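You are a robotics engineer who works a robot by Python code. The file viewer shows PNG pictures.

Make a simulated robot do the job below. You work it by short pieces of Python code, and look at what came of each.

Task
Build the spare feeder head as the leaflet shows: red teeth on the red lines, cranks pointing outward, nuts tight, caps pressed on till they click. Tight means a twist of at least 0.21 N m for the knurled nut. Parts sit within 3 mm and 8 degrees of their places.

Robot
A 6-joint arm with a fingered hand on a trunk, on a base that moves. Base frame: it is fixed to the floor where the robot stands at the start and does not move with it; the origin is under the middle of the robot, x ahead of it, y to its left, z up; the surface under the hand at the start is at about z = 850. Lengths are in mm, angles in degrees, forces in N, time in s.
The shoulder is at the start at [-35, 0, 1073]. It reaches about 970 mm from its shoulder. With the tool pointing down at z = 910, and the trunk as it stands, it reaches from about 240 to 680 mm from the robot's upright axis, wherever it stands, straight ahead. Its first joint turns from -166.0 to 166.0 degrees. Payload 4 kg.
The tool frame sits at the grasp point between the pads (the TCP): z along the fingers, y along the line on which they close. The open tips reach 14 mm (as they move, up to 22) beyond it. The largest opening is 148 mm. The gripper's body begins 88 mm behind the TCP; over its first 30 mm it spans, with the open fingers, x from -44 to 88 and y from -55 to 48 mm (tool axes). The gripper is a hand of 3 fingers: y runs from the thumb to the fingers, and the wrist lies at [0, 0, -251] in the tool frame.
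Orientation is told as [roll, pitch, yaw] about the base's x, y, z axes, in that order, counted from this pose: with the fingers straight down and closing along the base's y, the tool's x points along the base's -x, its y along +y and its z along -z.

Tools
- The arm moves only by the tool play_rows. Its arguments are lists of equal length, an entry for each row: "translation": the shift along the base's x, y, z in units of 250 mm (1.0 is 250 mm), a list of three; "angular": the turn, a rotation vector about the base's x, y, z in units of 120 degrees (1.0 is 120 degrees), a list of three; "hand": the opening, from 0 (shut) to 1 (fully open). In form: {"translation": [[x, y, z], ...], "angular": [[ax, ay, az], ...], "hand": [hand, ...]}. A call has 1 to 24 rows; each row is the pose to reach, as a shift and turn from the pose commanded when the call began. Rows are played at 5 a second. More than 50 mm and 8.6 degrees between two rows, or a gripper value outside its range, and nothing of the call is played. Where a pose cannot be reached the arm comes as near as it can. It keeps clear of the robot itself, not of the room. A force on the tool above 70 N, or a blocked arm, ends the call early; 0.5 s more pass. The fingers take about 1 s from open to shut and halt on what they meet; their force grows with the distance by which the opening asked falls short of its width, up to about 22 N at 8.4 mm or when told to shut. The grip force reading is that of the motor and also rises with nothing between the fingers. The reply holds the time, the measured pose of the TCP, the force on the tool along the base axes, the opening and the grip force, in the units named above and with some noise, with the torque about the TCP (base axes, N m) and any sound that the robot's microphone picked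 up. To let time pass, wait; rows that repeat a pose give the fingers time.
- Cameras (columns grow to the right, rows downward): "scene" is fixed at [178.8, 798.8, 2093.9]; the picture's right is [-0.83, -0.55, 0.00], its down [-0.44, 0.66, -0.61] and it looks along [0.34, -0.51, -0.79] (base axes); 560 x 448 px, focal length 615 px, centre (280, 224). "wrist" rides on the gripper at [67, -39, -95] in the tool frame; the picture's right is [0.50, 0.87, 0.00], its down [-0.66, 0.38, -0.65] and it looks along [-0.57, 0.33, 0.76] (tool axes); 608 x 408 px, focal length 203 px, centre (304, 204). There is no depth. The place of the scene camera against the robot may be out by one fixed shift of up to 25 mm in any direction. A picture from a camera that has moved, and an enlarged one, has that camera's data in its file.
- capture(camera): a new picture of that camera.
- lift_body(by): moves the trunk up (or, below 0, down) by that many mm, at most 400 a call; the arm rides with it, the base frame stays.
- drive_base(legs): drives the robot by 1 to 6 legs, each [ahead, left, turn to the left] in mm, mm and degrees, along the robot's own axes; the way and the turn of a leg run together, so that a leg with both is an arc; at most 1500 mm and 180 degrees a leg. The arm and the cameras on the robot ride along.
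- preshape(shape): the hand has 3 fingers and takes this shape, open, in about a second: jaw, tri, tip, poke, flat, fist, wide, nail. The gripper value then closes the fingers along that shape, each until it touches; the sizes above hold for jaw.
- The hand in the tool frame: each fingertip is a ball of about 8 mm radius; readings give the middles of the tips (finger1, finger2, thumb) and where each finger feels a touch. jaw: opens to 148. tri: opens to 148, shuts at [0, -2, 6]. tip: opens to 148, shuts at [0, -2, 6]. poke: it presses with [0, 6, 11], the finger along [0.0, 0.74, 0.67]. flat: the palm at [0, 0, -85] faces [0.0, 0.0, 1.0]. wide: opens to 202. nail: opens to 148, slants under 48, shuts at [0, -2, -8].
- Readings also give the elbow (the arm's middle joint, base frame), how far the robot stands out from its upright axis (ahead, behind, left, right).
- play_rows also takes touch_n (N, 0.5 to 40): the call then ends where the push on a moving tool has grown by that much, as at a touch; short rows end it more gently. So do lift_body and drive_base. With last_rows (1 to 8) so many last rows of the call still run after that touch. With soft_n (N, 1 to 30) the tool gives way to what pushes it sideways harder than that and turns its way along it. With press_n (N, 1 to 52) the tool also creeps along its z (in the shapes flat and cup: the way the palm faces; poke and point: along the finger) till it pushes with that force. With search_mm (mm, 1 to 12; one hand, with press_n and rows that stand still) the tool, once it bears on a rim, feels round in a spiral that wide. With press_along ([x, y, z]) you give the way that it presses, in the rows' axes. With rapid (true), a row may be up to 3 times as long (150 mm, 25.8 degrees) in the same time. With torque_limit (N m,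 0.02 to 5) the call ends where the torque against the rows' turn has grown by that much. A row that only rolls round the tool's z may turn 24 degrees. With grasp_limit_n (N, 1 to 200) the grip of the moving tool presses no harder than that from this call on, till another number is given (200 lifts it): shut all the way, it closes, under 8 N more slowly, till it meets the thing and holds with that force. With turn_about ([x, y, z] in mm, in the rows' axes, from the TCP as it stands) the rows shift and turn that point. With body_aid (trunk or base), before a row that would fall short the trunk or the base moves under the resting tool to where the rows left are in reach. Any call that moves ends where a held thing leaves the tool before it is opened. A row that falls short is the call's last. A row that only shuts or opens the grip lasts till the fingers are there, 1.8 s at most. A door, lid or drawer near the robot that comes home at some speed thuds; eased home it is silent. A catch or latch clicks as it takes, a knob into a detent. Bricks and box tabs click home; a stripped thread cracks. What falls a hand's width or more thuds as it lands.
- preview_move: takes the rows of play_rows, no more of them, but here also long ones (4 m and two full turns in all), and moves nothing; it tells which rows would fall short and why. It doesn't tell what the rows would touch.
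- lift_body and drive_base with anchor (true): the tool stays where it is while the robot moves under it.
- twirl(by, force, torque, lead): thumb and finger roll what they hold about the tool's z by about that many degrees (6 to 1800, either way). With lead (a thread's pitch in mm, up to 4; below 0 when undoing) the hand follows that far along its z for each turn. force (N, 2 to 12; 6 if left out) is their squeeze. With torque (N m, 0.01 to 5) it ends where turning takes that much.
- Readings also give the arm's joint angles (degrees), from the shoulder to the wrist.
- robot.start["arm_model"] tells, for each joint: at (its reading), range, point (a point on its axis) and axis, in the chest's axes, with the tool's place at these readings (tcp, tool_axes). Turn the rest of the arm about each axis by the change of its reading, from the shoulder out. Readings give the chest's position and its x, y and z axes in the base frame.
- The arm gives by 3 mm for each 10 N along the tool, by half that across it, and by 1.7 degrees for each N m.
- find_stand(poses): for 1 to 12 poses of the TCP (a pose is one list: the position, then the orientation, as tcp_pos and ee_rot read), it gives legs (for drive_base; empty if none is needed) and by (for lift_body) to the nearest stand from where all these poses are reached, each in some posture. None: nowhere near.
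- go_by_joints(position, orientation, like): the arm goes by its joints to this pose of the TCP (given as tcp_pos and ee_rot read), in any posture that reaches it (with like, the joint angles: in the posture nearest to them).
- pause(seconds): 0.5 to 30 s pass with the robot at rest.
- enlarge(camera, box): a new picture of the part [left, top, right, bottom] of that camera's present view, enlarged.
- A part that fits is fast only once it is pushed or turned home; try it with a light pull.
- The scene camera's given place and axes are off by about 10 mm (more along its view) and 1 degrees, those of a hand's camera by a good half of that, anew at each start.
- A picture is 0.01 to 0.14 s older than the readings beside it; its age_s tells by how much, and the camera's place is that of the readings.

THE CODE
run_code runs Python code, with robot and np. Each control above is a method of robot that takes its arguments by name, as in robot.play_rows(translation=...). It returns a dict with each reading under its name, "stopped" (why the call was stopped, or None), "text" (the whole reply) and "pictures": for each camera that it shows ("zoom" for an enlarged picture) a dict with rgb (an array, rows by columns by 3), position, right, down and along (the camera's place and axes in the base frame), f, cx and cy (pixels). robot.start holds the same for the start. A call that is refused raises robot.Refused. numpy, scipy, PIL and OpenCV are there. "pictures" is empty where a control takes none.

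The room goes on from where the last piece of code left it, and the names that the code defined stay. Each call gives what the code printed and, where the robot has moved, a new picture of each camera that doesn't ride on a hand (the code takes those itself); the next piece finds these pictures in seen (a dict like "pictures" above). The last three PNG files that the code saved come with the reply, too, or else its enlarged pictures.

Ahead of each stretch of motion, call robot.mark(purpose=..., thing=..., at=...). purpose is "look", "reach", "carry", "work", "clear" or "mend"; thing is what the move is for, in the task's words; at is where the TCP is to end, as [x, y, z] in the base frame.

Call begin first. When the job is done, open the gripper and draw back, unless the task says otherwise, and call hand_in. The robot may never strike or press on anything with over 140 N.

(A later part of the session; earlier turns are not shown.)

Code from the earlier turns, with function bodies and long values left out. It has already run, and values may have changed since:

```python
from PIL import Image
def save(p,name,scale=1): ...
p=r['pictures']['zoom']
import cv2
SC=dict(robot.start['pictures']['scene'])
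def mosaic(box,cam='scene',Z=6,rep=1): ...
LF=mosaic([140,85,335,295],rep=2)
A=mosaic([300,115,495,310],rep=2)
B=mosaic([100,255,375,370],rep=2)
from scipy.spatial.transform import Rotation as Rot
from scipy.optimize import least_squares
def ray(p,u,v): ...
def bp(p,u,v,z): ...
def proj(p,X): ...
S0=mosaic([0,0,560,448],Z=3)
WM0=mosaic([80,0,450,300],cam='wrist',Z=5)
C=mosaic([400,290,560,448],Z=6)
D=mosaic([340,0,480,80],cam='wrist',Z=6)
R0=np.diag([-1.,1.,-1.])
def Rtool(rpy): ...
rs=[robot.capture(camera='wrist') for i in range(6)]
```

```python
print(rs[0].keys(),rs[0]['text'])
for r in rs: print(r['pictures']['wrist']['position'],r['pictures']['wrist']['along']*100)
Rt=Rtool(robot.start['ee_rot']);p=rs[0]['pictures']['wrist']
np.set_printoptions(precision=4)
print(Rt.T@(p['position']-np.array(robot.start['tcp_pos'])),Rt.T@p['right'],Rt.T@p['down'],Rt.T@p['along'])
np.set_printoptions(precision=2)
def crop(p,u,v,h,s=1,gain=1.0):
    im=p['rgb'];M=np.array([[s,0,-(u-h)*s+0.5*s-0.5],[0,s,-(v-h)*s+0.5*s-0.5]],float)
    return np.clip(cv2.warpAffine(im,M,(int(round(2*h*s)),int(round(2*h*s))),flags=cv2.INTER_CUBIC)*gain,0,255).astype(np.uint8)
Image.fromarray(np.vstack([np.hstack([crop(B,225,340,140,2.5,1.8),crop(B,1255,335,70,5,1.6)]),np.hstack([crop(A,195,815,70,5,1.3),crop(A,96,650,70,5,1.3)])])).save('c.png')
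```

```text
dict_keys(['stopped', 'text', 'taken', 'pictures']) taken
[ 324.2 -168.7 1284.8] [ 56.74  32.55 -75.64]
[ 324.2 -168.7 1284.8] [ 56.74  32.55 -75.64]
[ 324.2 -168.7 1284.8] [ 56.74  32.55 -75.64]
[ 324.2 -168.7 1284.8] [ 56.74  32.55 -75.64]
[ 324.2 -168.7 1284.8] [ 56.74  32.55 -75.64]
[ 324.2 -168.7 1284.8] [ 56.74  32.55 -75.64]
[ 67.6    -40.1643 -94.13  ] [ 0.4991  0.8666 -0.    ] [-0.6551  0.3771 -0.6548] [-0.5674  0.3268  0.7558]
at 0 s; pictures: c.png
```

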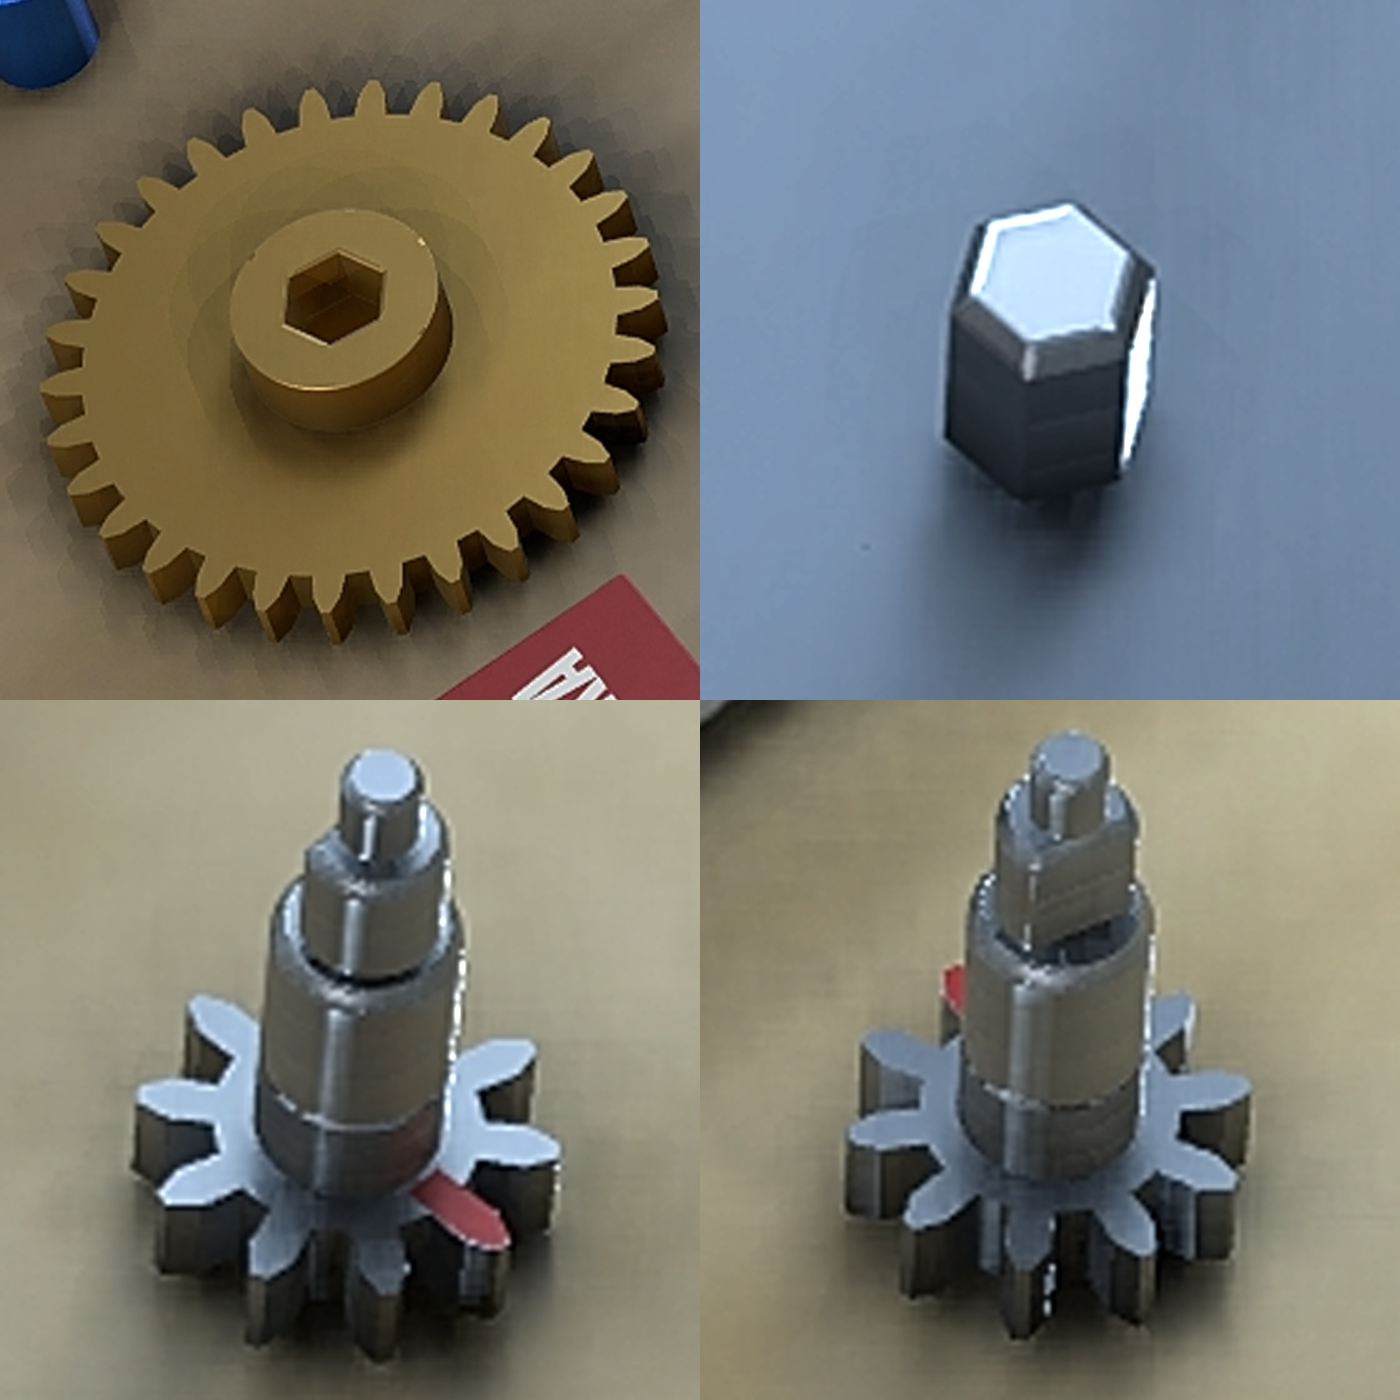

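```python
def nrm(p,u,v): return np.array([(u-p['cx'])/p['f'],(v-p['cy'])/p['f']])
def camR(p): 
    M=np.stack([p['right'],p['down'],p['along']],1); U,_,Vt=np.linalg.svd(M); return U@Vt
VIEWS={'S':('scene',np.array(SC['position']),camR(SC)),'W0':('wrist',np.array(WM0['position']),camR(WM0))}
OBS=[]
def ob(view,p,name,u,v,sig=1.0): OBS.append((view,name,nrm(p,u,v),sig/p['f']))
for n,pa,a,w in [('id1',A,(342,769),(1090,806)),('id2',A,(645,1040),(1419,536)),('id3',A,(888,444),(422,54)),('nutA',A,(786.5,637),(827,278)),
 ('cap1',A,(753,404),(424,278)),('cap2',A,(885,689),(885,120)),('cap3',A,(438,927),(1254,716)),('cr1p',A,(512,599),(894,673)),('cr2p',A,(669,805),(1167,514)),('cr3p',A,(739,495),(654,367)),
 ('sp1',A,(100,592),(968,1025)),('sp2',A,(201.5,760.5),(1145,958)),('cvH1',A,(495.5,145),(127,597)),('cvH2',A,(407,384),(560,711)),('cvh1',A,(225,320),(546,871)),
 ('lf1',LF,(1105,672),(779,930)),('lf2',LF,(390,1229),(1305,1255)),
 ('pinB',B,(1498.5,268),(1486,876)),('iB',B,(1415,286.5),(1490,931)),('pinA',B,(1077.5,169),(1349,1122)),('iA',B,(1137.5,220),(1398,1091)),('pinC',B,(1190,545),(1666,1057)),('iC',B,(1213.5,466),(1609,1047)),
 ('stA',B,(1311,107),(1354,1033)),('stB',B,(1423.5,431),(1673,964)),('stC',B,(1038,337),(1518,1164)),('hex',B,(1255.5,319.5),(1499,1027)),
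 ('s3',B,(876.5,97),(1258,1192)),('s2',B,(658,319),(1405,1263)),('s1',B,(89,181),(1290,1432)),('nutC',B,(784.5,206),(1321,1211)),('sun',B,(219,318),(1371,1389))]:
    ob('S',pa,n,*a); ob('W0',WM0,n,*w)
CAL={'scene':np.zeros(6),'wrist':np.zeros(6)}
def campose(kind,pos,R,cal=None,dv=None):
    c=(CAL if cal is None else cal)[kind]
    if dv is not None: c=c+dv
    return pos+R@c[:3], R@Rot.from_rotvec(np.radians(c[3:])).as_matrix()
PT={}
SAMEZ=[['id1','id2','id3'],['cap1','cap2','cap3'],['cr1p','cr2p','cr3p'],['sp1','sp2'],['cvH1','cvH2','cvh1'],['lf1','lf2'],['pinA','pinB','pinC'],['iA','iB','iC'],['stA','stB','stC'],['s1','s2','s3'],['nutA','nutC','nutB']]
EXTRA=[]
def bundle(verbose=True,psig=0.15,rsig=0.04):
    global CAL
    names=sorted({o[1] for o in OBS}); vs=[v for v in VIEWS if VIEWS[v][0]=='wrist']
    for n in names:
        if n not in PT:
            o=[o for o in OBS if o[1]==n][0]; k,pos,R=VIEWS[o[0]]; pos,R=campose(k,pos,R); d=R@np.r_[o[2],1]; PT[n]=pos+d*(870-pos[2])/d[2]
    x0=np.r_[CAL['scene'],CAL['wrist'],np.zeros(6*len(vs)),np.concatenate([PT[n] for n in names])]
    ni={n:i for i,n in enumerate(names)}
    oi=np.array([ni[o[1]] for o in OBS]); ouv=np.array([o[2] for o in OBS]); osg=np.array([o[3] for o in OBS]); ov=np.array([o[0] for o in OBS])
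    def f(x):
        cal={'scene':x[:6],'wrist':x[6:12]}; dv=x[12:12+6*len(vs)].reshape(-1,6); P=x[12+6*len(vs):].reshape(-1,3)
        e=np.zeros((len(OBS),2))
        for v in VIEWS:
            k,pos,R=VIEWS[v]; pos,R=campose(k,pos,R,cal,dv[vs.index(v)] if v in vs else None)
            m=ov==v; X=(P[oi[m]]-pos)@R; e[m]=(X[:,:2]/X[:,2:]-ouv[m])/osg[m,None]
        res=[e.ravel(),x[:3]/20,x[3:6]/1.0,x[6:9]/4,x[9:12]/0.6,(dv[:,:3]/psig).ravel(),(dv[:,3:]/rsig).ravel()]
        for g in SAMEZ:
            z=np.array([P[ni[n],2] for n in g if n in ni])
            if len(z)>1: res.append((z-z.mean())/0.1)
        Pd={n:P[i] for n,i in ni.items()}
        for fn in EXTRA: res.append(np.atleast_1d(fn(Pd,cal)))
        return np.concatenate(res)
    s=least_squares(f,x0,loss='soft_l1',f_scale=1.5,x_scale='jac'); x=s.x
    CAL={'scene':x[:6].copy(),'wrist':x[6:12].copy()}
    P=x[12+6*len(vs):].reshape(-1,3)
    for n in names: PT[n]=P[ni[n]].copy()
    e=f(x)[:2*len(OBS)].reshape(-1,2)
    sd=np.sqrt(np.diag(np.linalg.inv(s.jac.T@s.jac)))
    print('cal',CAL,'rms',np.sqrt((e**2).mean()),'\nsd',sd[:12]); 
    global DV; DV={v:x[12+6*i:18+6*i] for i,v in enumerate(vs)}
    if verbose:
        for n in names: print(n,PT[n],sd[12+6*len(vs)+3*ni[n]:][:3])
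    for o,ee in zip(OBS,e):
        if np.abs(ee).max()>2.5: print('big',o[0],o[1],ee)
def fix(p,kind):
    q=dict(p); pos,R=campose(kind,np.array(p['position']),camR(p)); q.update(position=pos,right=R[:,0],down=R[:,1],along=R[:,2]); return q
bundle()
```

```text
cal {'scene': array([-2.83, -3.33,  0.52,  0.83,  0.1 ,  0.71]), 'wrist': array([ 0.11, -0.13, -0.03, -0.2 ,  0.4 , -0.03])} rms 0.5519350897470184 
sd [10.82  7.17 18.85  0.17  0.33  0.4   3.97  3.96  3.94  0.14  0.35  0.38]
cap1 [ 471.12 -349.8   867.03] [5.13 5.63 8.31]
cap2 [ 356.61 -231.75  867.03] [4.21 4.39 8.31]
cap3 [458.16 -21.95 867.03] [4.78 4.57 8.31]
cr1p [ 502.71 -164.26  899.72] [5.05 4.38 7.85]
cr2p [ 401.31 -102.87  899.71] [4.28 4.11 7.85]
cr3p [ 447.28 -268.82  899.71] [4.71 4.78 7.85]
cvH1 [ 648.1  -444.54  860.08] [7.26 7.2  8.41]
cvH2 [ 610.64 -283.63  860.08] [6.39 5.42 8.41]
cvh1 [ 700.01 -273.86  860.08] [7.53 5.78 8.41]
hex [521.83 170.25 899.66] [5.88 6.56 7.87]
iA [582.99 156.65 898.48] [6.44 6.57 7.86]
iB [479.49 124.68 898.47] [5.34 5.93 7.86]
iC [503.35 230.26 898.48] [5.98 7.26 7.86]
id1 [526.57 -64.48 876.16] [5.34 4.56 8.17]
id2 [364.57 -12.5  876.16] [4.29 4.47 8.17]
id3 [ 410.04 -352.2   876.16] [4.72 5.54 8.17]
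lf1 [ 677.92 -163.88  859.53] [7.12 5.2  8.43]
lf2 [767.02 240.02 859.53] [8.96 8.21 8.43]
nutA [ 402.91 -233.4   869.27] [4.37 4.46 8.3 ]
nutC [712.53 210.44 869.28] [8.17 7.64 8.3 ]
pinA [614.99 149.47 898.56] [6.78 6.59 7.86]
pinB [457.23 100.85 898.57] [5.09 5.63 7.86]
pinC [493.63 261.78 898.57] [6.06 7.65 7.86]
s1 [942.7  353.97 880.87] [11.73 10.35  8.16]
s2 [718.16 282.98 880.86] [8.48 8.54 8.16]
s3 [706.71 154.83 880.86] [7.91 7.01 8.16]
sp1 [644.95 -66.35 910.96] [6.69 5.06 7.69]
sp2 [565.82 -12.98 910.97] [5.79 4.95 7.69]
stA [546.34  91.44 923.34] [5.83 5.75 7.52]
stB [441.06 189.51 923.35] [5.34 6.64 7.52]
stC [578.38 231.41 923.29] [6.68 7.45 7.52]
sun [860.52 372.1  877.83] [10.66 10.21  8.27]
big W0 stC [1.56 3.12]
at 0 s; pictures: none, as the robot has not moved
```

```python
for x in (660,680,700,720,740,760,790):
    r=robot.find_stand(poses=[[x,0,870,0,0,0]]); print(x,r['text'].replace('\n','; '))
t0=np.array(robot.start['tcp_pos'])
for x in (670,690,710,740,780):
    d=(np.array([x,0,870])-t0)/250
    r=robot.preview_move(translation=[d.tolist()],angular=[[0,0,0]],hand=[1.0]); print(x,r['text'])
print(r.keys())
```

```text
660 legs: [[150.0, 0.0, 0.0]]; by: 0.0
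680 legs: [[150.0, 0.0, 0.0]]; by: 0.0
700 legs: [[150.0, 0.0, 0.0]]; by: 0.0
720 legs: [[225.0, 0.0, 0.0]]; by: 0.0
740 legs: [[225.0, 0.0, 0.0]]; by: 0.0
760 legs: [[225.0, 0.0, 0.0]]; by: 0.0
790 legs: [[300.0, 0.0, 0.0]]; by: -100.0
670 every row is in reach
fingertips at the last pose, as now bent (base frame): [[598.0, 39.0, 863.0], [740.0, 39.0, 863.0], [669.0, -84.0, 863.0]]
690 every row is in reach
fingertips at the last pose, as now bent (base frame): [[618.0, 39.0, 863.0], [760.0, 39.0, 863.0], [689.0, -84.0, 863.0]]
710 would fall short: row 1 (row 1: the arm is stretched; short by 34.0 mm and 0.0 degrees; no clear posture reaches the last pose from here; it does with the base 100.0 mm ahead and 0.0 to the left; it does with the tool turned by [21.0, -21.0, 0.0] degrees about the base axes; with body_aid the robot looks for a place from which the rows are in reach)
fingertips at the last pose, as now bent (base frame): [[638.0, 39.0, 863.0], [780.0, 39.0, 863.0], [709.0, -84.0, 863.0]]
740 would fall short: row 1 (row 1: the arm is stretched; short by 81.0 mm and 0.0 degrees; no clear posture reaches the last pose from here; it does with the base 200.0 mm ahead and 0.0 to the left; it does with the tool turned by [0.0, -30.0, 0.0] degrees about the base axes; with body_aid the robot looks for a place from which the rows are in reach)
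fingertips at the last pose, as now bent (base frame): [[668.0, 39.0, 863.0], [810.0, 39.0, 863.0], [739.0, -84.0, 863.0]]
780 would fall short: row 1 (row 1: the arm is stretched; short by 138.0 mm and 0.0 degrees; no clear posture reaches the last pose from here; it does with the base 200.0 mm ahead and 0.0 to the left; with body_aid the robot looks for a place from which the rows are in reach)
fingertips at the last pose, as now bent (base frame): [[708.0, 39.0, 863.0], [850.0, 39.0, 863.0], [779.0, -84.0, 863.0]]
dict_keys(['stopped', 'text', 'would fall short', 'fingertips at the last pose, as now bent (base frame)', 'pictures'])
at 0 s; pictures: scene
```

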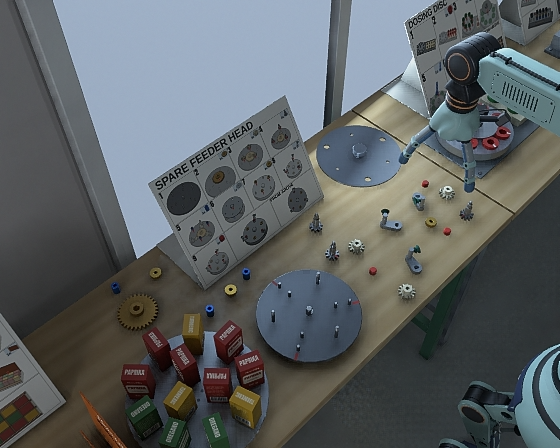

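```python
Cf=fix(C,'scene');S0f=fix(S0,'scene');LFf=fix(LF,'scene');Af=fix(A,'scene');Bf=fix(B,'scene');W0f=fix(WM0,'wrist')
ch=np.array(robot.start['chest position']);CA=np.array(robot.start['chest axes']).T
print(CA)
CA=np.array(robot.start['chest axes']).T
def fitring(pts):
    def f(x):
        cx,h,r=x;out=[]
        for u,v in pts:
            o,d=ray(Cf,u,v);o=CA.T@(o-ch);d=CA.T@d;P=o+d*(h-o[2])/d[2];out.append(np.hypot(P[0]-cx,P[1])-r)
        return out
    s=least_squares(f,[30,-200,100]);return s.x,np.std(s.fun)
print(fitring([(960,368),(930,410),(912,470),(915,530),(935,585),(960,620)]))
print(fitring([(960,338),(880,385),(820,465),(793,570),(800,680),(840,780),(900,855),(960,900)]))
# distance of silhouette rays from axis vs height
for u,v in [(960,325),(855,372),(770,440),(710,530),(688,620),(685,720),(710,810),(740,890),(770,945),(645,715)]:
    print((u,v),[tuple(np.round(bp(Cf,u,v,z)[:2]).astype(int).tolist()) for z in (600,700,750,800,850)])
zt=856
e1,e2=bp(S0f,1538,637,zt),bp(S0f,830,1344,zt);print(e1,e2)
ev=(e2-e1)/np.linalg.norm(e2-e1);eu=np.array([ev[1],-ev[0],0]);print(eu,np.degrees(np.arctan2(eu[1],eu[0])),eu@e1)
def uv(P): return np.array([eu@P,ev@P,P[2]])
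for n in PT: print(n,uv(PT[n]))
print('nutB',uv(bp(Bf,333,104,869.3)))
print('back',uv(bp(LFf,98,960,zt)))
for z in (1050,1100,1150,1200): print(z,uv(bp(LFf,47,595,z)),uv(bp(LFf,868,61,z)))
for z in (950,970,990): print(z,[uv(bp(Bf,*c,z)) for c in [(506,353),(602,353),(779,389),(333,430),(947,567)]])
```

```text
[[ 0.99  0.    0.17]
 [ 0.    1.    0.  ]
 [-0.17  0.    0.99]]
(array([  29.93, -159.23,   87.24]), np.float64(0.359495573428848))
(array([   6.5 , -224.27,  140.6 ]), np.float64(1.4572927259656394))
(960, 325) [(-15, -257), (-2, -186), (5, -151), (11, -116), (18, -80)]
(855, 372) [(17, -209), (28, -141), (33, -108), (39, -74), (45, -40)]
(770, 440) [(37, -157), (47, -93), (52, -61), (57, -29), (62, 3)]
(710, 530) [(45, -102), (54, -41), (59, -11), (63, 19), (68, 49)]
(688, 620) [(39, -57), (48, 0), (53, 29), (58, 57), (63, 86)]
(685, 720) [(25, -14), (35, 40), (41, 67), (46, 94), (51, 121)]
(710, 810) [(3, 17), (15, 69), (21, 95), (27, 121), (33, 147)]
(740, 890) [(-18, 42), (-5, 93), (2, 118), (8, 143), (15, 168)]
(770, 945) [(-36, 57), (-21, 107), (-14, 131), (-7, 156), (1, 181)]
(645, 715) [(39, -7), (49, 46), (54, 73), (59, 100), (63, 127)]
[ 239.23 -386.46  856.  ] [421.8  457.25 856.  ]
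[ 0.98 -0.21  0.  ] -12.210031207815478 315.5494998500391
cap1 [ 534.44 -242.25  867.03]
cap2 [ 397.56 -151.09  867.03]
cap3 [452.44  75.45 867.03]
cr1p [526.08 -54.22 899.72]
cr2p [413.99 -15.67 899.71]
cr3p [ 494.01 -168.14  899.71]
cvH1 [ 727.46 -297.41  860.08]
cvH2 [ 656.81 -148.07  860.08]
cvh1 [ 742.09 -119.62  860.08]
hex [474.01 276.76 899.66]
iA [536.67 276.41 898.48]
iB [442.27 223.27 898.47]
iC [443.27 331.5  898.48]
id1 [528.3   48.35 876.16]
id2 [358.97  64.89 876.16]
id3 [ 475.25 -257.51  876.16]
lf1 [697.25 -16.8  859.53]
lf2 [698.9  396.81 859.53]
nutA [ 443.16 -142.91  869.27]
nutC [651.91 356.38 869.28]
pinA [569.47 276.16 898.56]
pinB [425.56 195.27 898.57]
pinC [427.1  360.26 898.57]
s1 [846.52 545.34 880.87]
s2 [642.06 428.47 880.86]
s3 [657.98 300.79 880.86]
sp1 [644.4   71.55 910.96]
sp2 [555.76 106.98 910.97]
stA [514.64 204.92 923.34]
stB [391.   278.5  923.35]
stC [516.36 348.5  923.29]
sun [762.36 545.68 877.83]
nutB [815.54 452.1  869.3 ]
back [888.84 395.88 856.  ]
1050 [ 903.94  368.95 1050.  ] [ 902.81  -74.03 1050.  ]
1100 [ 861.18  390.45 1100.  ] [ 860.1   -31.35 1100.  ]
1150 [ 818.42  411.95 1150.  ] [ 817.4    11.34 1150.  ]
1200 [ 775.67  433.45 1200.  ] [ 774.7    54.02 1200.  ]
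950 [array([633.71, 498.12, 950.  ]), array([609.56, 473.93, 950.  ]), array([554.18, 439.07, 950.  ]), array([652.53, 560.75, 950.  ]), array([462.08, 444.62, 950.  ])]
970 [array([622.82, 503.72, 970.  ]), array([599.09, 479.95, 970.  ]), array([544.68, 445.7 , 970.  ]), array([641.31, 565.25, 970.  ]), array([454.18, 451.15, 970.  ])]
990 [array([611.93, 509.31, 990.  ]), array([588.62, 485.96, 990.  ]), array([535.18, 452.32, 990.  ]), array([630.09, 569.75, 990.  ]), array([446.29, 457.67, 990.  ])]
at 0 s; pictures: none, as the robot has not moved
```

```python
LOG=[]
def show(r,keys=('time_s','stopped','tcp_pos','ee_rot','contact_force','wrist_torque','width','grasp_force','fingertips')):
    print({k:r.get(k) for k in keys})
robot.mark(purpose='reach',thing='sun gear',at=[860,372,880])
r=robot.drive_base(legs=[[222,265,0]]); LAST=r
print(r['text'])
WM1=mosaic([100,0,520,330],cam='wrist',Z=4); save(WM1,'wm1.png')
Rt=Rtool(r['ee_rot']);print(Rt.T@(WM1['position']-np.array(r['tcp_pos'])),(Rt.T@camR(WM1))*100)
```

```text
time_s: 3.2
tcp_pos: [613.0, 129.1, 1189.1]
ee_rot: [0.1, 0.0, -0.3]
contact_force: [0.1, 0.7, 0.4]
wrist_torque: [-0.04, 0.0, -0.01]
width: 148.0
grasp_force: 0.0
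shape: jaw
fingertips: [[71.4, 41.0, 6.1], [-71.1, 40.6, 5.9], [-0.4, -82.0, 5.5]]
joint angles: [20.0, 0.0, 0.0, 86.3, 3.3, 84.6, -110.1]
elbow: [288.5, 251.1, 1434.4]
trunk travel left (down, up): [-225.0, 92.0]
robot x, y, heading: [221.5, 262.2, -0.5]
stands out: [474.0, 302.0, 356.0, 260.0]
chest position: [159.7, 262.9, 1077.5]
chest axes: [[0.9856, -0.0049, -0.1688], [0.005, 1.0, -0.0002], [0.1688, -0.0006, 0.9857]]
[ 67.5  -38.79 -96.47] [[ 49.88 -65.54 -56.71]
 [ 86.67  37.9   32.44]
 [  0.24 -65.33  75.71]]
at 3 s; pictures: scene, wm1.png
```

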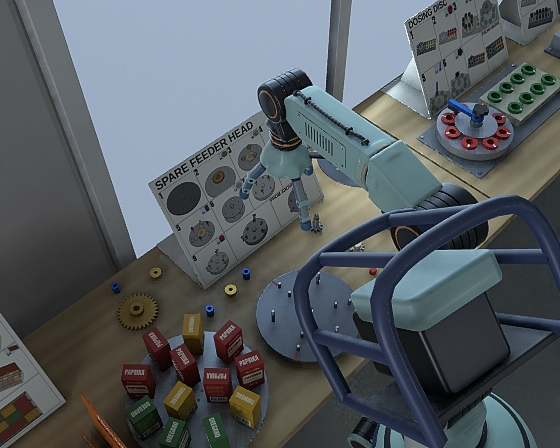

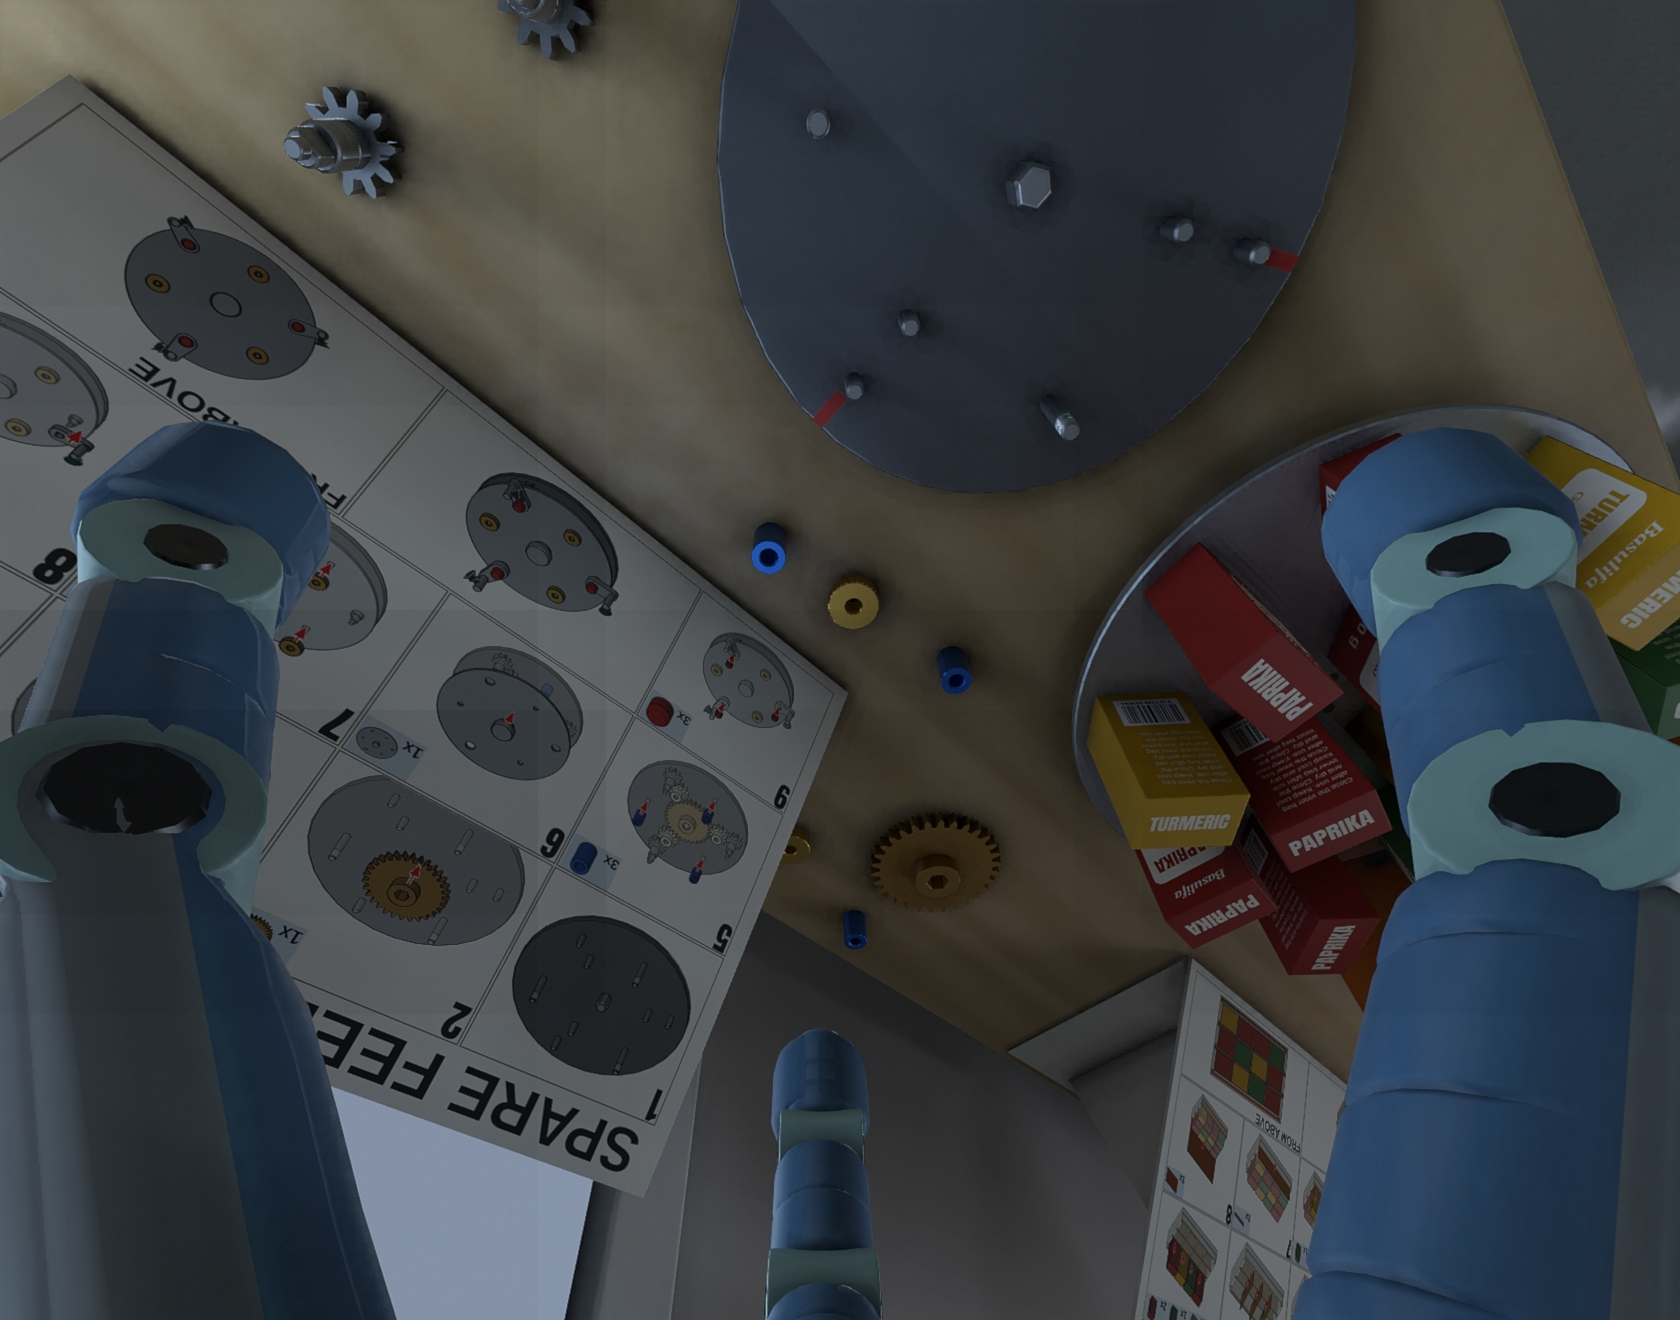

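```python
VIEWS['W1']=('wrist',np.array(WM1['position']),camR(WM1))
for n,c in dict(sp1=(292,146),stA=(818.5,124.5),hex=(1034,186),iB=None,iC=(1185,230.5),pinC=(1260.5,252.5),iA=(910,325),pinA=(855,389.5),stC=(1070,431),s3=(768.5,556.5),nutC=(853.5,605.5),s2=(956,680),s1=(856,943),sun=(938,881),lf2=(848,692),lf1=(70,73),nutB=(791,849)).items():
    if c: ob('W1',WM1,n,*c)
ob('S',B,'nutB',332.5,104)
ob('S',LF,'lfT',47,595,2);ob('W1',WM1,'lfT',643,1198,2)
ob('S',B,'turm1',506,353,1.5);ob('W1',WM1,'turm1',1133,848,1.5)
ob('S',B,'turm2',602,353,1.5);ob('W1',WM1,'turm2',1143,795,1.5)
bundle()
print(DV)
```

```text
cal {'scene': array([ -1.39,  -4.56, -11.34,   0.7 ,  -0.13,   0.57]), 'wrist': array([-0.15, -0.31,  0.32, -0.38,  0.62, -0.19])} rms 0.5724838137877958 
sd [4.62 4.98 4.64 0.14 0.1  0.08 3.93 3.93 3.94 0.09 0.11 0.1 ]
cap1 [ 473.69 -349.04  864.93] [4.09 4.06 4.05]
cap2 [ 358.13 -230.99  864.93] [4.04 4.01 4.05]
cap3 [459.48 -19.61 864.93] [4.05 4.01 4.05]
cr1p [ 504.82 -162.67  897.81] [4.04 3.99 4.03]
cr2p [ 402.5 -101.4  897.8] [4.02 3.99 4.03]
cr3p [ 449.38 -267.95  897.8 ] [4.04 4.   4.03]
cvH1 [ 652.32 -443.73  857.65] [4.18 4.09 4.14]
cvH2 [ 614.1  -282.21  857.66] [4.1  4.02 4.14]
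cvh1 [ 704.16 -272.04  857.66] [4.15 4.03 4.14]
hex [522.91 174.53 898.31] [4.05 4.02 4.06]
iA [584.39 160.67 896.92] [4.05 4.02 4.02]
iB [480.33 128.11 896.9 ] [4.04 4.02 4.02]
iC [503.95 234.78 896.93] [4.06 4.03 4.02]
id1 [528.55 -62.11 874.12] [4.06 4.01 4.04]
id2 [365.2  -10.58 874.11] [4.04 4.02 4.04]
id3 [ 412.31 -351.67  874.13] [4.06 4.05 4.04]
lf1 [ 681.16 -161.49  858.03] [4.08 4.04 4.07]
lf2 [769.72 245.97 858.04] [4.12 4.08 4.07]
lfT [ 916.49  214.44 1116.87] [4.23 4.08 4.15]
nutA [ 404.58 -232.34  867.65] [4.04 4.01 4.05]
nutB [896.47 276.1  867.66] [4.21 4.13 4.06]
nutC [715.   215.75 867.66] [4.1  4.06 4.05]
pinA [616.66 153.69 896.97] [4.06 4.02 4.01]
pinB [457.99 103.97 896.98] [4.04 4.02 4.01]
pinC [493.98 266.33 896.98] [4.06 4.04 4.01]
s1 [946.6  361.53 879.63] [4.24 4.17 4.06]
s2 [720.28 288.75 879.6 ] [4.1  4.08 4.06]
s3 [709.08 159.63 879.6 ] [4.08 4.04 4.06]
sp1 [647.77 -63.66 909.24] [4.04 4.   4.03]
sp2 [567.87 -10.16 909.26] [4.03 4.   4.03]
stA [548.17  95.12 921.81] [4.03 4.   4.01]
stB [441.35 193.13 921.83] [4.04 4.03 4.01]
stC [579.8  236.12 921.78] [4.05 4.03 4.01]
sun [863.38 379.38 876.87] [4.19 4.15 4.11]
turm1 [708.97 373.36 986.58] [4.1  4.09 4.08]
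turm2 [682.01 354.24 984.23] [4.09 4.08 4.08]
big W0 stC [1.09 3.12]
{'W0': array([ 0.  ,  0.05, -0.05, -0.01, -0.01,  0.01]), 'W1': array([-0.  , -0.05,  0.05,  0.01,  0.01, -0.01])}
at 3 s; pictures: none, as the robot has not moved
```

```python
RC=np.array([[0.4991,0.8666,0.],[-0.6551,0.3771,-0.6548],[-0.5674,0.3268,0.7558]]).T
# nominal mount: azimuth symmetric between thumb and finger1
az=np.radians(-30);el=np.arccos(0.7564)
al=np.array([-np.sin(el)*np.cos(az),-np.sin(el)*np.sin(az),np.cos(el)]);ri=np.array([0.5,np.sqrt(3)/2,0]);RC=np.stack([ri,np.cross(al,ri),al],1)
PC=np.array([67.4,-38.9,-95.0])
def toolpose(p):
    R=camR(p)@RC.T; return np.array(p['position'])-R@PC,R
for p in (WM0,WM1):
    t,R=toolpose(p);print(t,Rot.from_matrix(R@R0.T).as_euler('xyz',degrees=True))
def draw_sphere(im,p,c,r,col=(255,255,0),off=(0,0),s=1):
    d=c-np.array(p['position']);D=np.linalg.norm(d);d/=D
    a=np.cross(d,[0.3,0.5,0.8]);a/=np.linalg.norm(a);b=np.cross(d,a);th=np.linspace(0,2*np.pi,60)
    P=c-d*r*r/D+r*np.sqrt(1-r*r/D/D)*(np.outer(np.cos(th),a)+np.outer(np.sin(th),b))
    q=(proj(p,P)-off)*s-0.5;cv2.polylines(im,[np.round(q*16).astype(np.int32)],True,col,1,cv2.LINE_AA,4)
tips=np.array(robot.start['fingertips'])
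t,R=toolpose(WM0);Af=fix(A,'scene');im=A['rgb'].copy()
for c in tips: draw_sphere(im,Af,t+R@c,8)
i1=cv2.resize(im[150:500,550:1100],None,fx=2,fy=2,interpolation=cv2.INTER_CUBIC)
A1=mosaic([230,60,340,240]);A1f=fix(A1,'scene');t,R=toolpose(WM1);im=A1['rgb'].copy()
for c in tips: draw_sphere(im,A1f,t+R@c,8)
Image.fromarray(im).save('o2.png');Image.fromarray(i1).save('o1.png')
im=WM1['rgb'].copy();W1f=fix(WM1,'wrist')
for c in tips: draw_sphere(im,W1f,t+R@c,8)
Image.fromarray(im[350:]).save('o3.png')
```

```text
[ 391.71 -129.99 1189.8 ] [-0.07 -0.04 -0.06]
[ 612.98  128.88 1190.49] [-0.05 -0.02 -0.38]
at 3 s; pictures: o2.png, o1.png, o3.png
```

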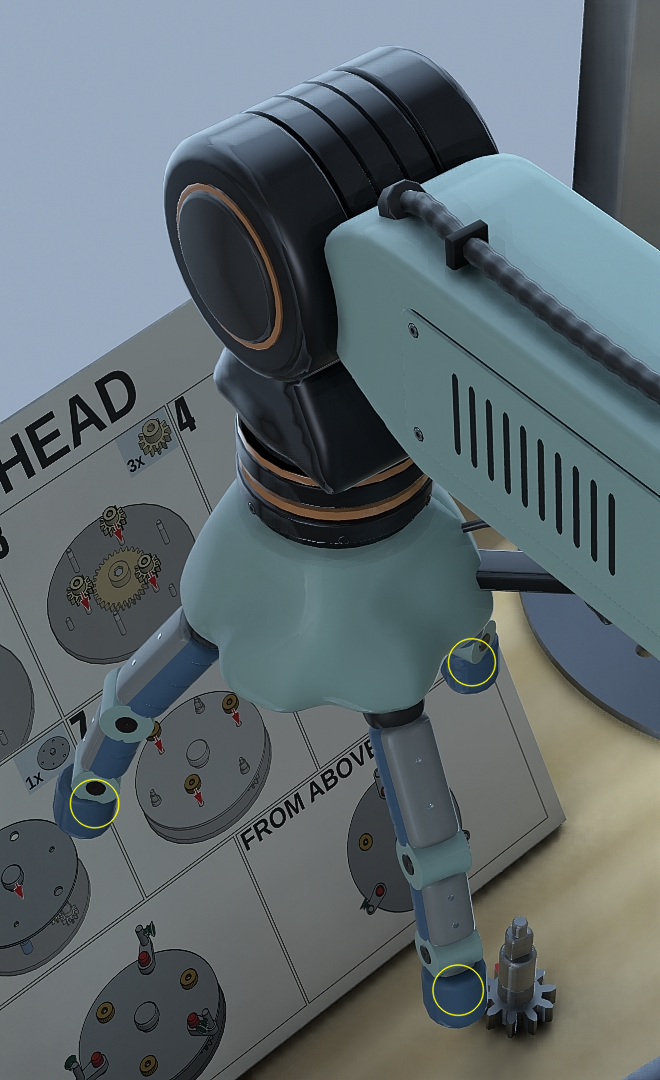

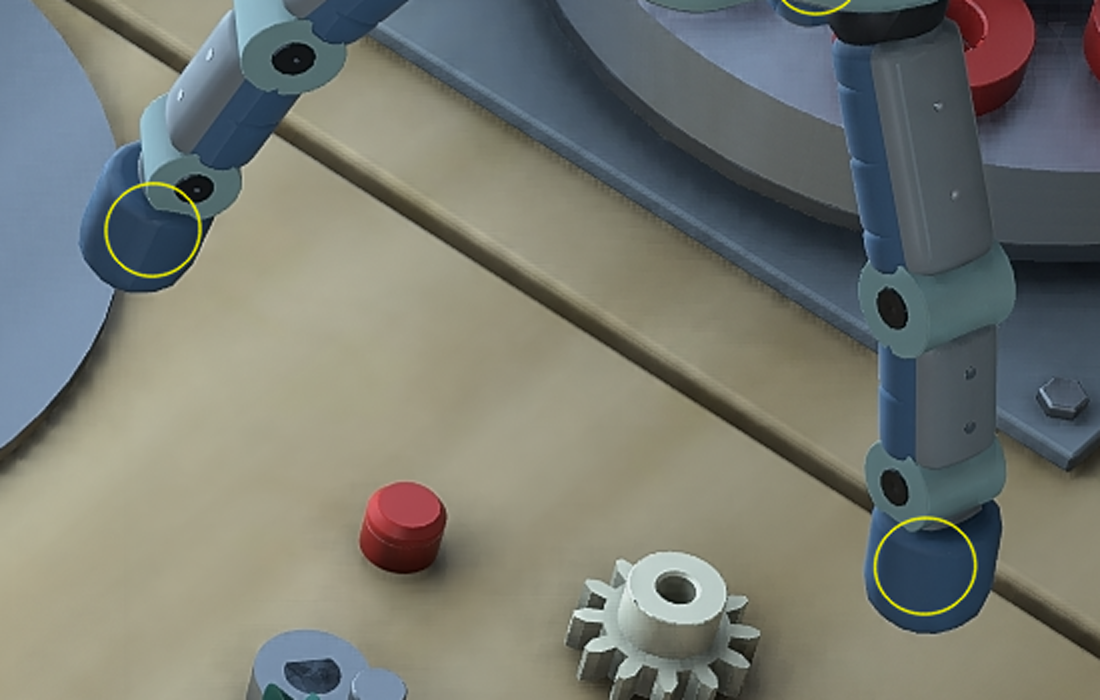

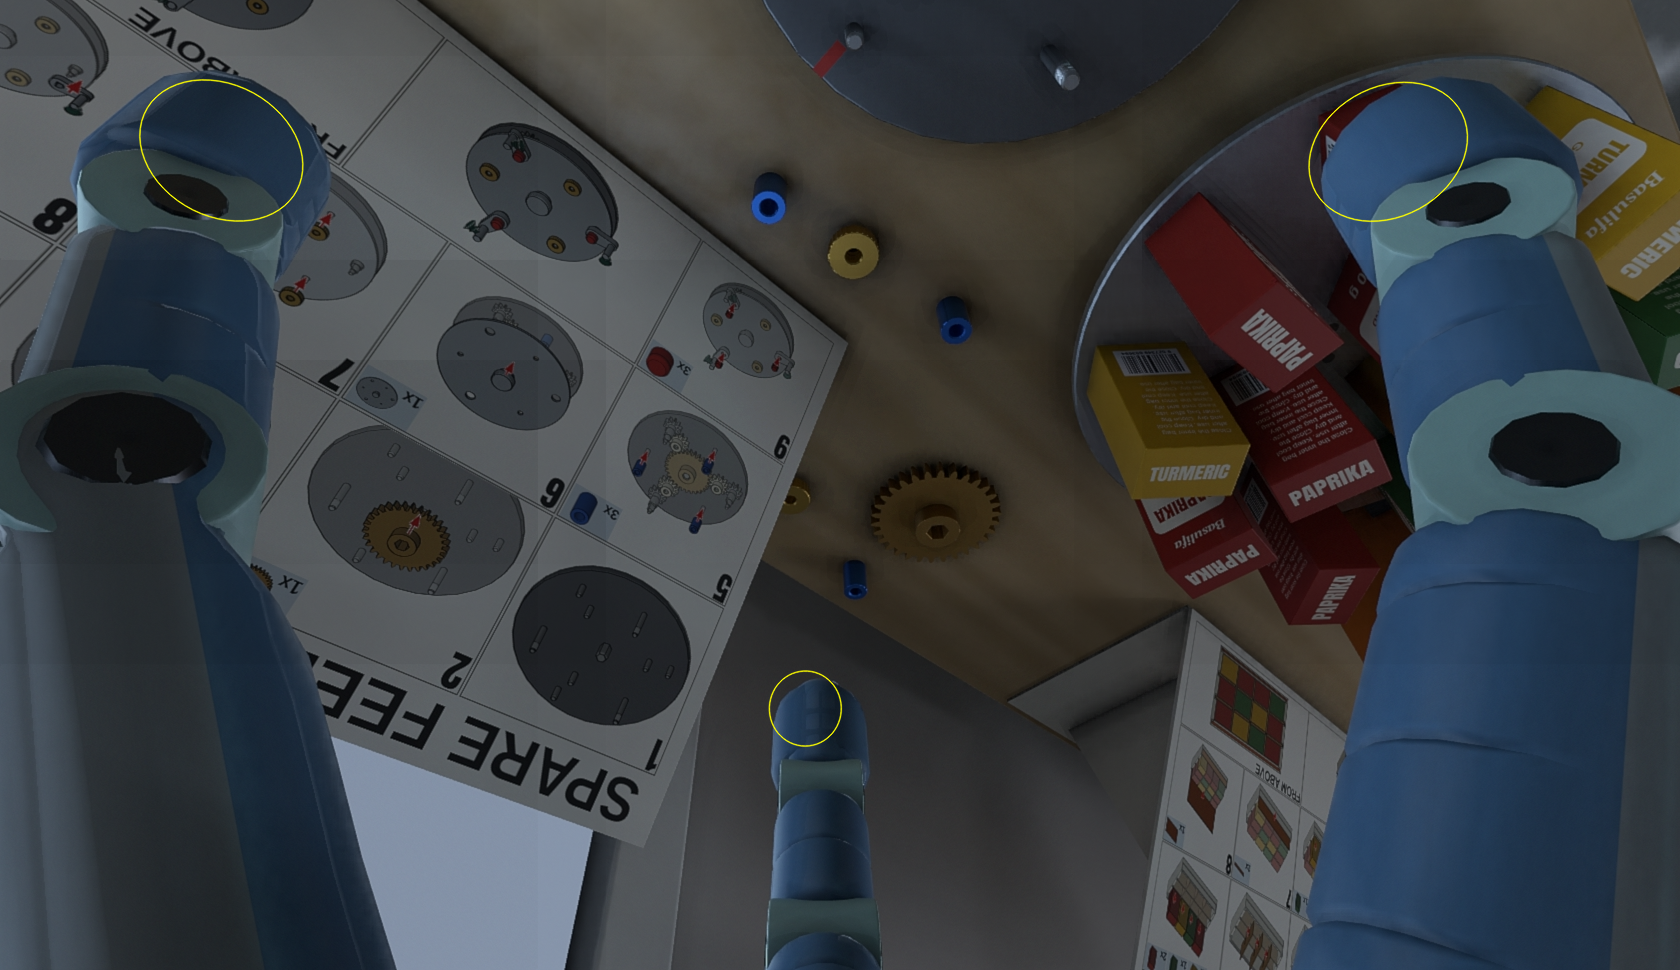

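```python
def ortho(p,c,half,res=0.1,z=None,gain=1.0,grid=False):
    z=c[2] if z is None else z
    n=int(round(2*half/res));g=(np.arange(n)+0.5)*res-half
    X,Y=np.meshgrid(c[0]+g,c[1]-g);q=proj(p,np.stack([X,Y,np.full_like(X,z)],-1))-0.5
    im=cv2.remap(p['rgb'],q[...,0].astype(np.float32),q[...,1].astype(np.float32),cv2.INTER_CUBIC)
    return np.clip(im*gain,0,255).astype(np.uint8)
Bf=fix(B,'scene');Af=fix(A,'scene');W0f=fix(WM0,'wrist');W1f=fix(WM1,'wrist')
def polyang(P,n):
    c=P.mean(0);d=(P-c)[:,0]+1j*(P-c)[:,1];return np.degrees(np.angle((np.exp(1j*n*np.angle(d))).sum()))/n,np.abs(d).mean(),c
print('sun hex corner',polyang(np.array([bp(Bf,85+x/2.5,200+y/2.5,PT['sun'][2]) for x,y in [(336,248),(386,258),(385,308),(333,346),(283,333),(286,283)]]),6))
print('shaft corner',polyang(np.array([bp(Bf,1185+(x-700)/5,265+y/5,PT['hex'][2]) for x,y in [(1063,205),(1133,258),(1110,328),(1029,348),(965,295),(985,222)]]),6))
for n in ['pinA','pinB','pinC','iA','iB','iC','stA','stB','stC']:
    d=PT[n]-PT['hex'];print(n,np.hypot(*d[:2]).round(2),np.degrees(np.arctan2(d[1],d[0])).round(2))
Image.fromarray(np.hstack([ortho(Bf,PT['sun'],55,0.15,z=PT['sun'][2]-12,gain=1.8),ortho(W1f,PT['sun'],55,0.15,z=PT['sun'][2]-12,gain=2.2)])).save('c.png')
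Image.fromarray(np.hstack([ortho(Bf,PT['hex'],130,0.35,z=880,gain=1.5),ortho(W1f,PT['hex'],130,0.35,z=880,gain=2.0)])).save('d.png')

def cur():
    p=robot.capture(camera='wrist')['pictures']['wrist'];return toolpose(p)
def rpy(R): return Rot.from_matrix(R@R0.T).as_euler('xyz',degrees=True)
HAND=1.0
def rows_call(poses,hands,base=None,preview=False,**kw):
    global LAST,HAND
    t,R=cur() if base is None else base
    tr=[((np.array(P)-t)/250).tolist() for P,Q in poses]
    an=[(Rot.from_matrix(Q@R.T).as_rotvec(degrees=True)/120).tolist() for P,Q in poses]
    if preview: return robot.preview_move(translation=tr,angular=an,hand=list(map(float,hands)))
    r=robot.play_rows(translation=tr,angular=an,hand=list(map(float,hands)),**kw);LAST=r;HAND=hands[-1];LOG.append(r['text']);return r
def blend(pts,rad):
    pts=[np.array(p,float) for p in pts];out=[pts[0]]
    for i in range(1,len(pts)-1):
        a,b,c=pts[i-1:i+2];la,lc=np.linalg.norm(a-b),np.linalg.norm(c-b)
        ra=min(rad,la*(0.5 if i>1 else 0.6));rc=min(rad,lc*(0.5 if i<len(pts)-2 else 0.6))
        p0=b+(a-b)/max(la,1e-9)*ra;p2=b+(c-b)/max(lc,1e-9)*rc
        for s in np.linspace(0,1,20): out.append((1-s)**2*p0+2*s*(1-s)*b+s*s*p2)
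    out.append(pts[-1]);return np.array(out)
def plan(via,yaw,width=None,rad=60,vmax=45,tilt=(0,0),turn=(0.08,0.92),hspan=(0.0,0.7),nmin=3,acc=14):
    t,R=cur();e0=rpy(R);e0[2]=YAW+((e0[2]-YAW+180)%360-180);e1=np.array([tilt[0],tilt[1],yaw])
    path=blend([t]+list(via),rad);s=np.r_[0,np.cumsum(np.linalg.norm(np.diff(path,axis=0),axis=1))];L=s[-1]
    h1=HAND if width is None else width/148
    sm=lambda x:(lambda y:0.5*y+0.5*y*y*(3-2*y))(np.clip(x,0,1))
    for n in range(nmin,200):
        k=np.arange(1,n+1);v=np.minimum(np.minimum(acc*(k-0.3),0.7*acc*(n-k+0.5)),vmax)
        if v.sum()<L: continue
        f=np.cumsum(v)/v.sum();P=np.stack([np.interp(f*L,s,path[:,i]) for i in range(3)],1)
        E=e0+np.outer(sm((k/n-turn[0])/(turn[1]-turn[0])),e1-e0)
        if np.linalg.norm(np.diff(np.vstack([e0,E]),axis=0),axis=1).max()<=8.3: break
    H=HAND+(h1-HAND)*sm((k/n-hspan[0])/(hspan[1]-hspan[0]))
    return [(p,Rtool(e)) for p,e in zip(P,E)],H,(t,R)
YAW=0.0
def go(via,yaw,width=None,preview=False,kw={},**k):
    global YAW
    poses,H,base=plan(via,yaw,width,**k)
    if preview:
        idx=np.unique(np.linspace(0,len(poses)-1,min(24,len(poses))).round().astype(int))
        r=rows_call([poses[i] for i in idx],H[idx],base,preview=True);print(len(poses),'rows;',r['text']);return r
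    nc=int(np.ceil(len(poses)/24));sz=int(np.ceil(len(poses)/nc))
    for i in range(0,len(poses),sz):
        r=rows_call(poses[i:i+sz],H[i:i+sz],base,**kw);base=poses[min(i+sz,len(poses))-1]
        if r['stopped']: break
    YAW=yaw;t,R=cur()
    print('go:',len(poses),'rows; t',r['time_s'],'stopped',r['stopped'],'at',t,'err',t-poses[-1][0],'rpy',rpy(R),'F',r['contact_force'],'w',r['width'],'g',r['grasp_force'])
    return r
go([[790,370,1040],PT['sun']+[0,0,50]],20,52,preview=True,rad=120)
```

```text
sun hex corner (np.float64(14.819812516420548), np.float64(8.861950483596479), array([863.18, 379.58, 876.87]))
shaft corner (np.float64(-11.590481699511288), np.float64(6.468939038433043), array([523.32, 174.69, 898.31]))
pinA 96.04 -12.53
pinB 95.88 -132.61
pinC 96.24 107.49
iA 63.03 -12.71
iB 62.99 -132.52
iC 63.16 107.47
stA 83.33 -72.35
stB 83.65 167.15
stC 83.84 47.27
14 rows; every row is in reach
fingertips at the last pose, as now bent (base frame): [[783.0, 394.0, 920.0], [916.0, 443.0, 920.0], [892.0, 303.0, 920.0]]
at 3 s; pictures: scene, c.png, d.png
```

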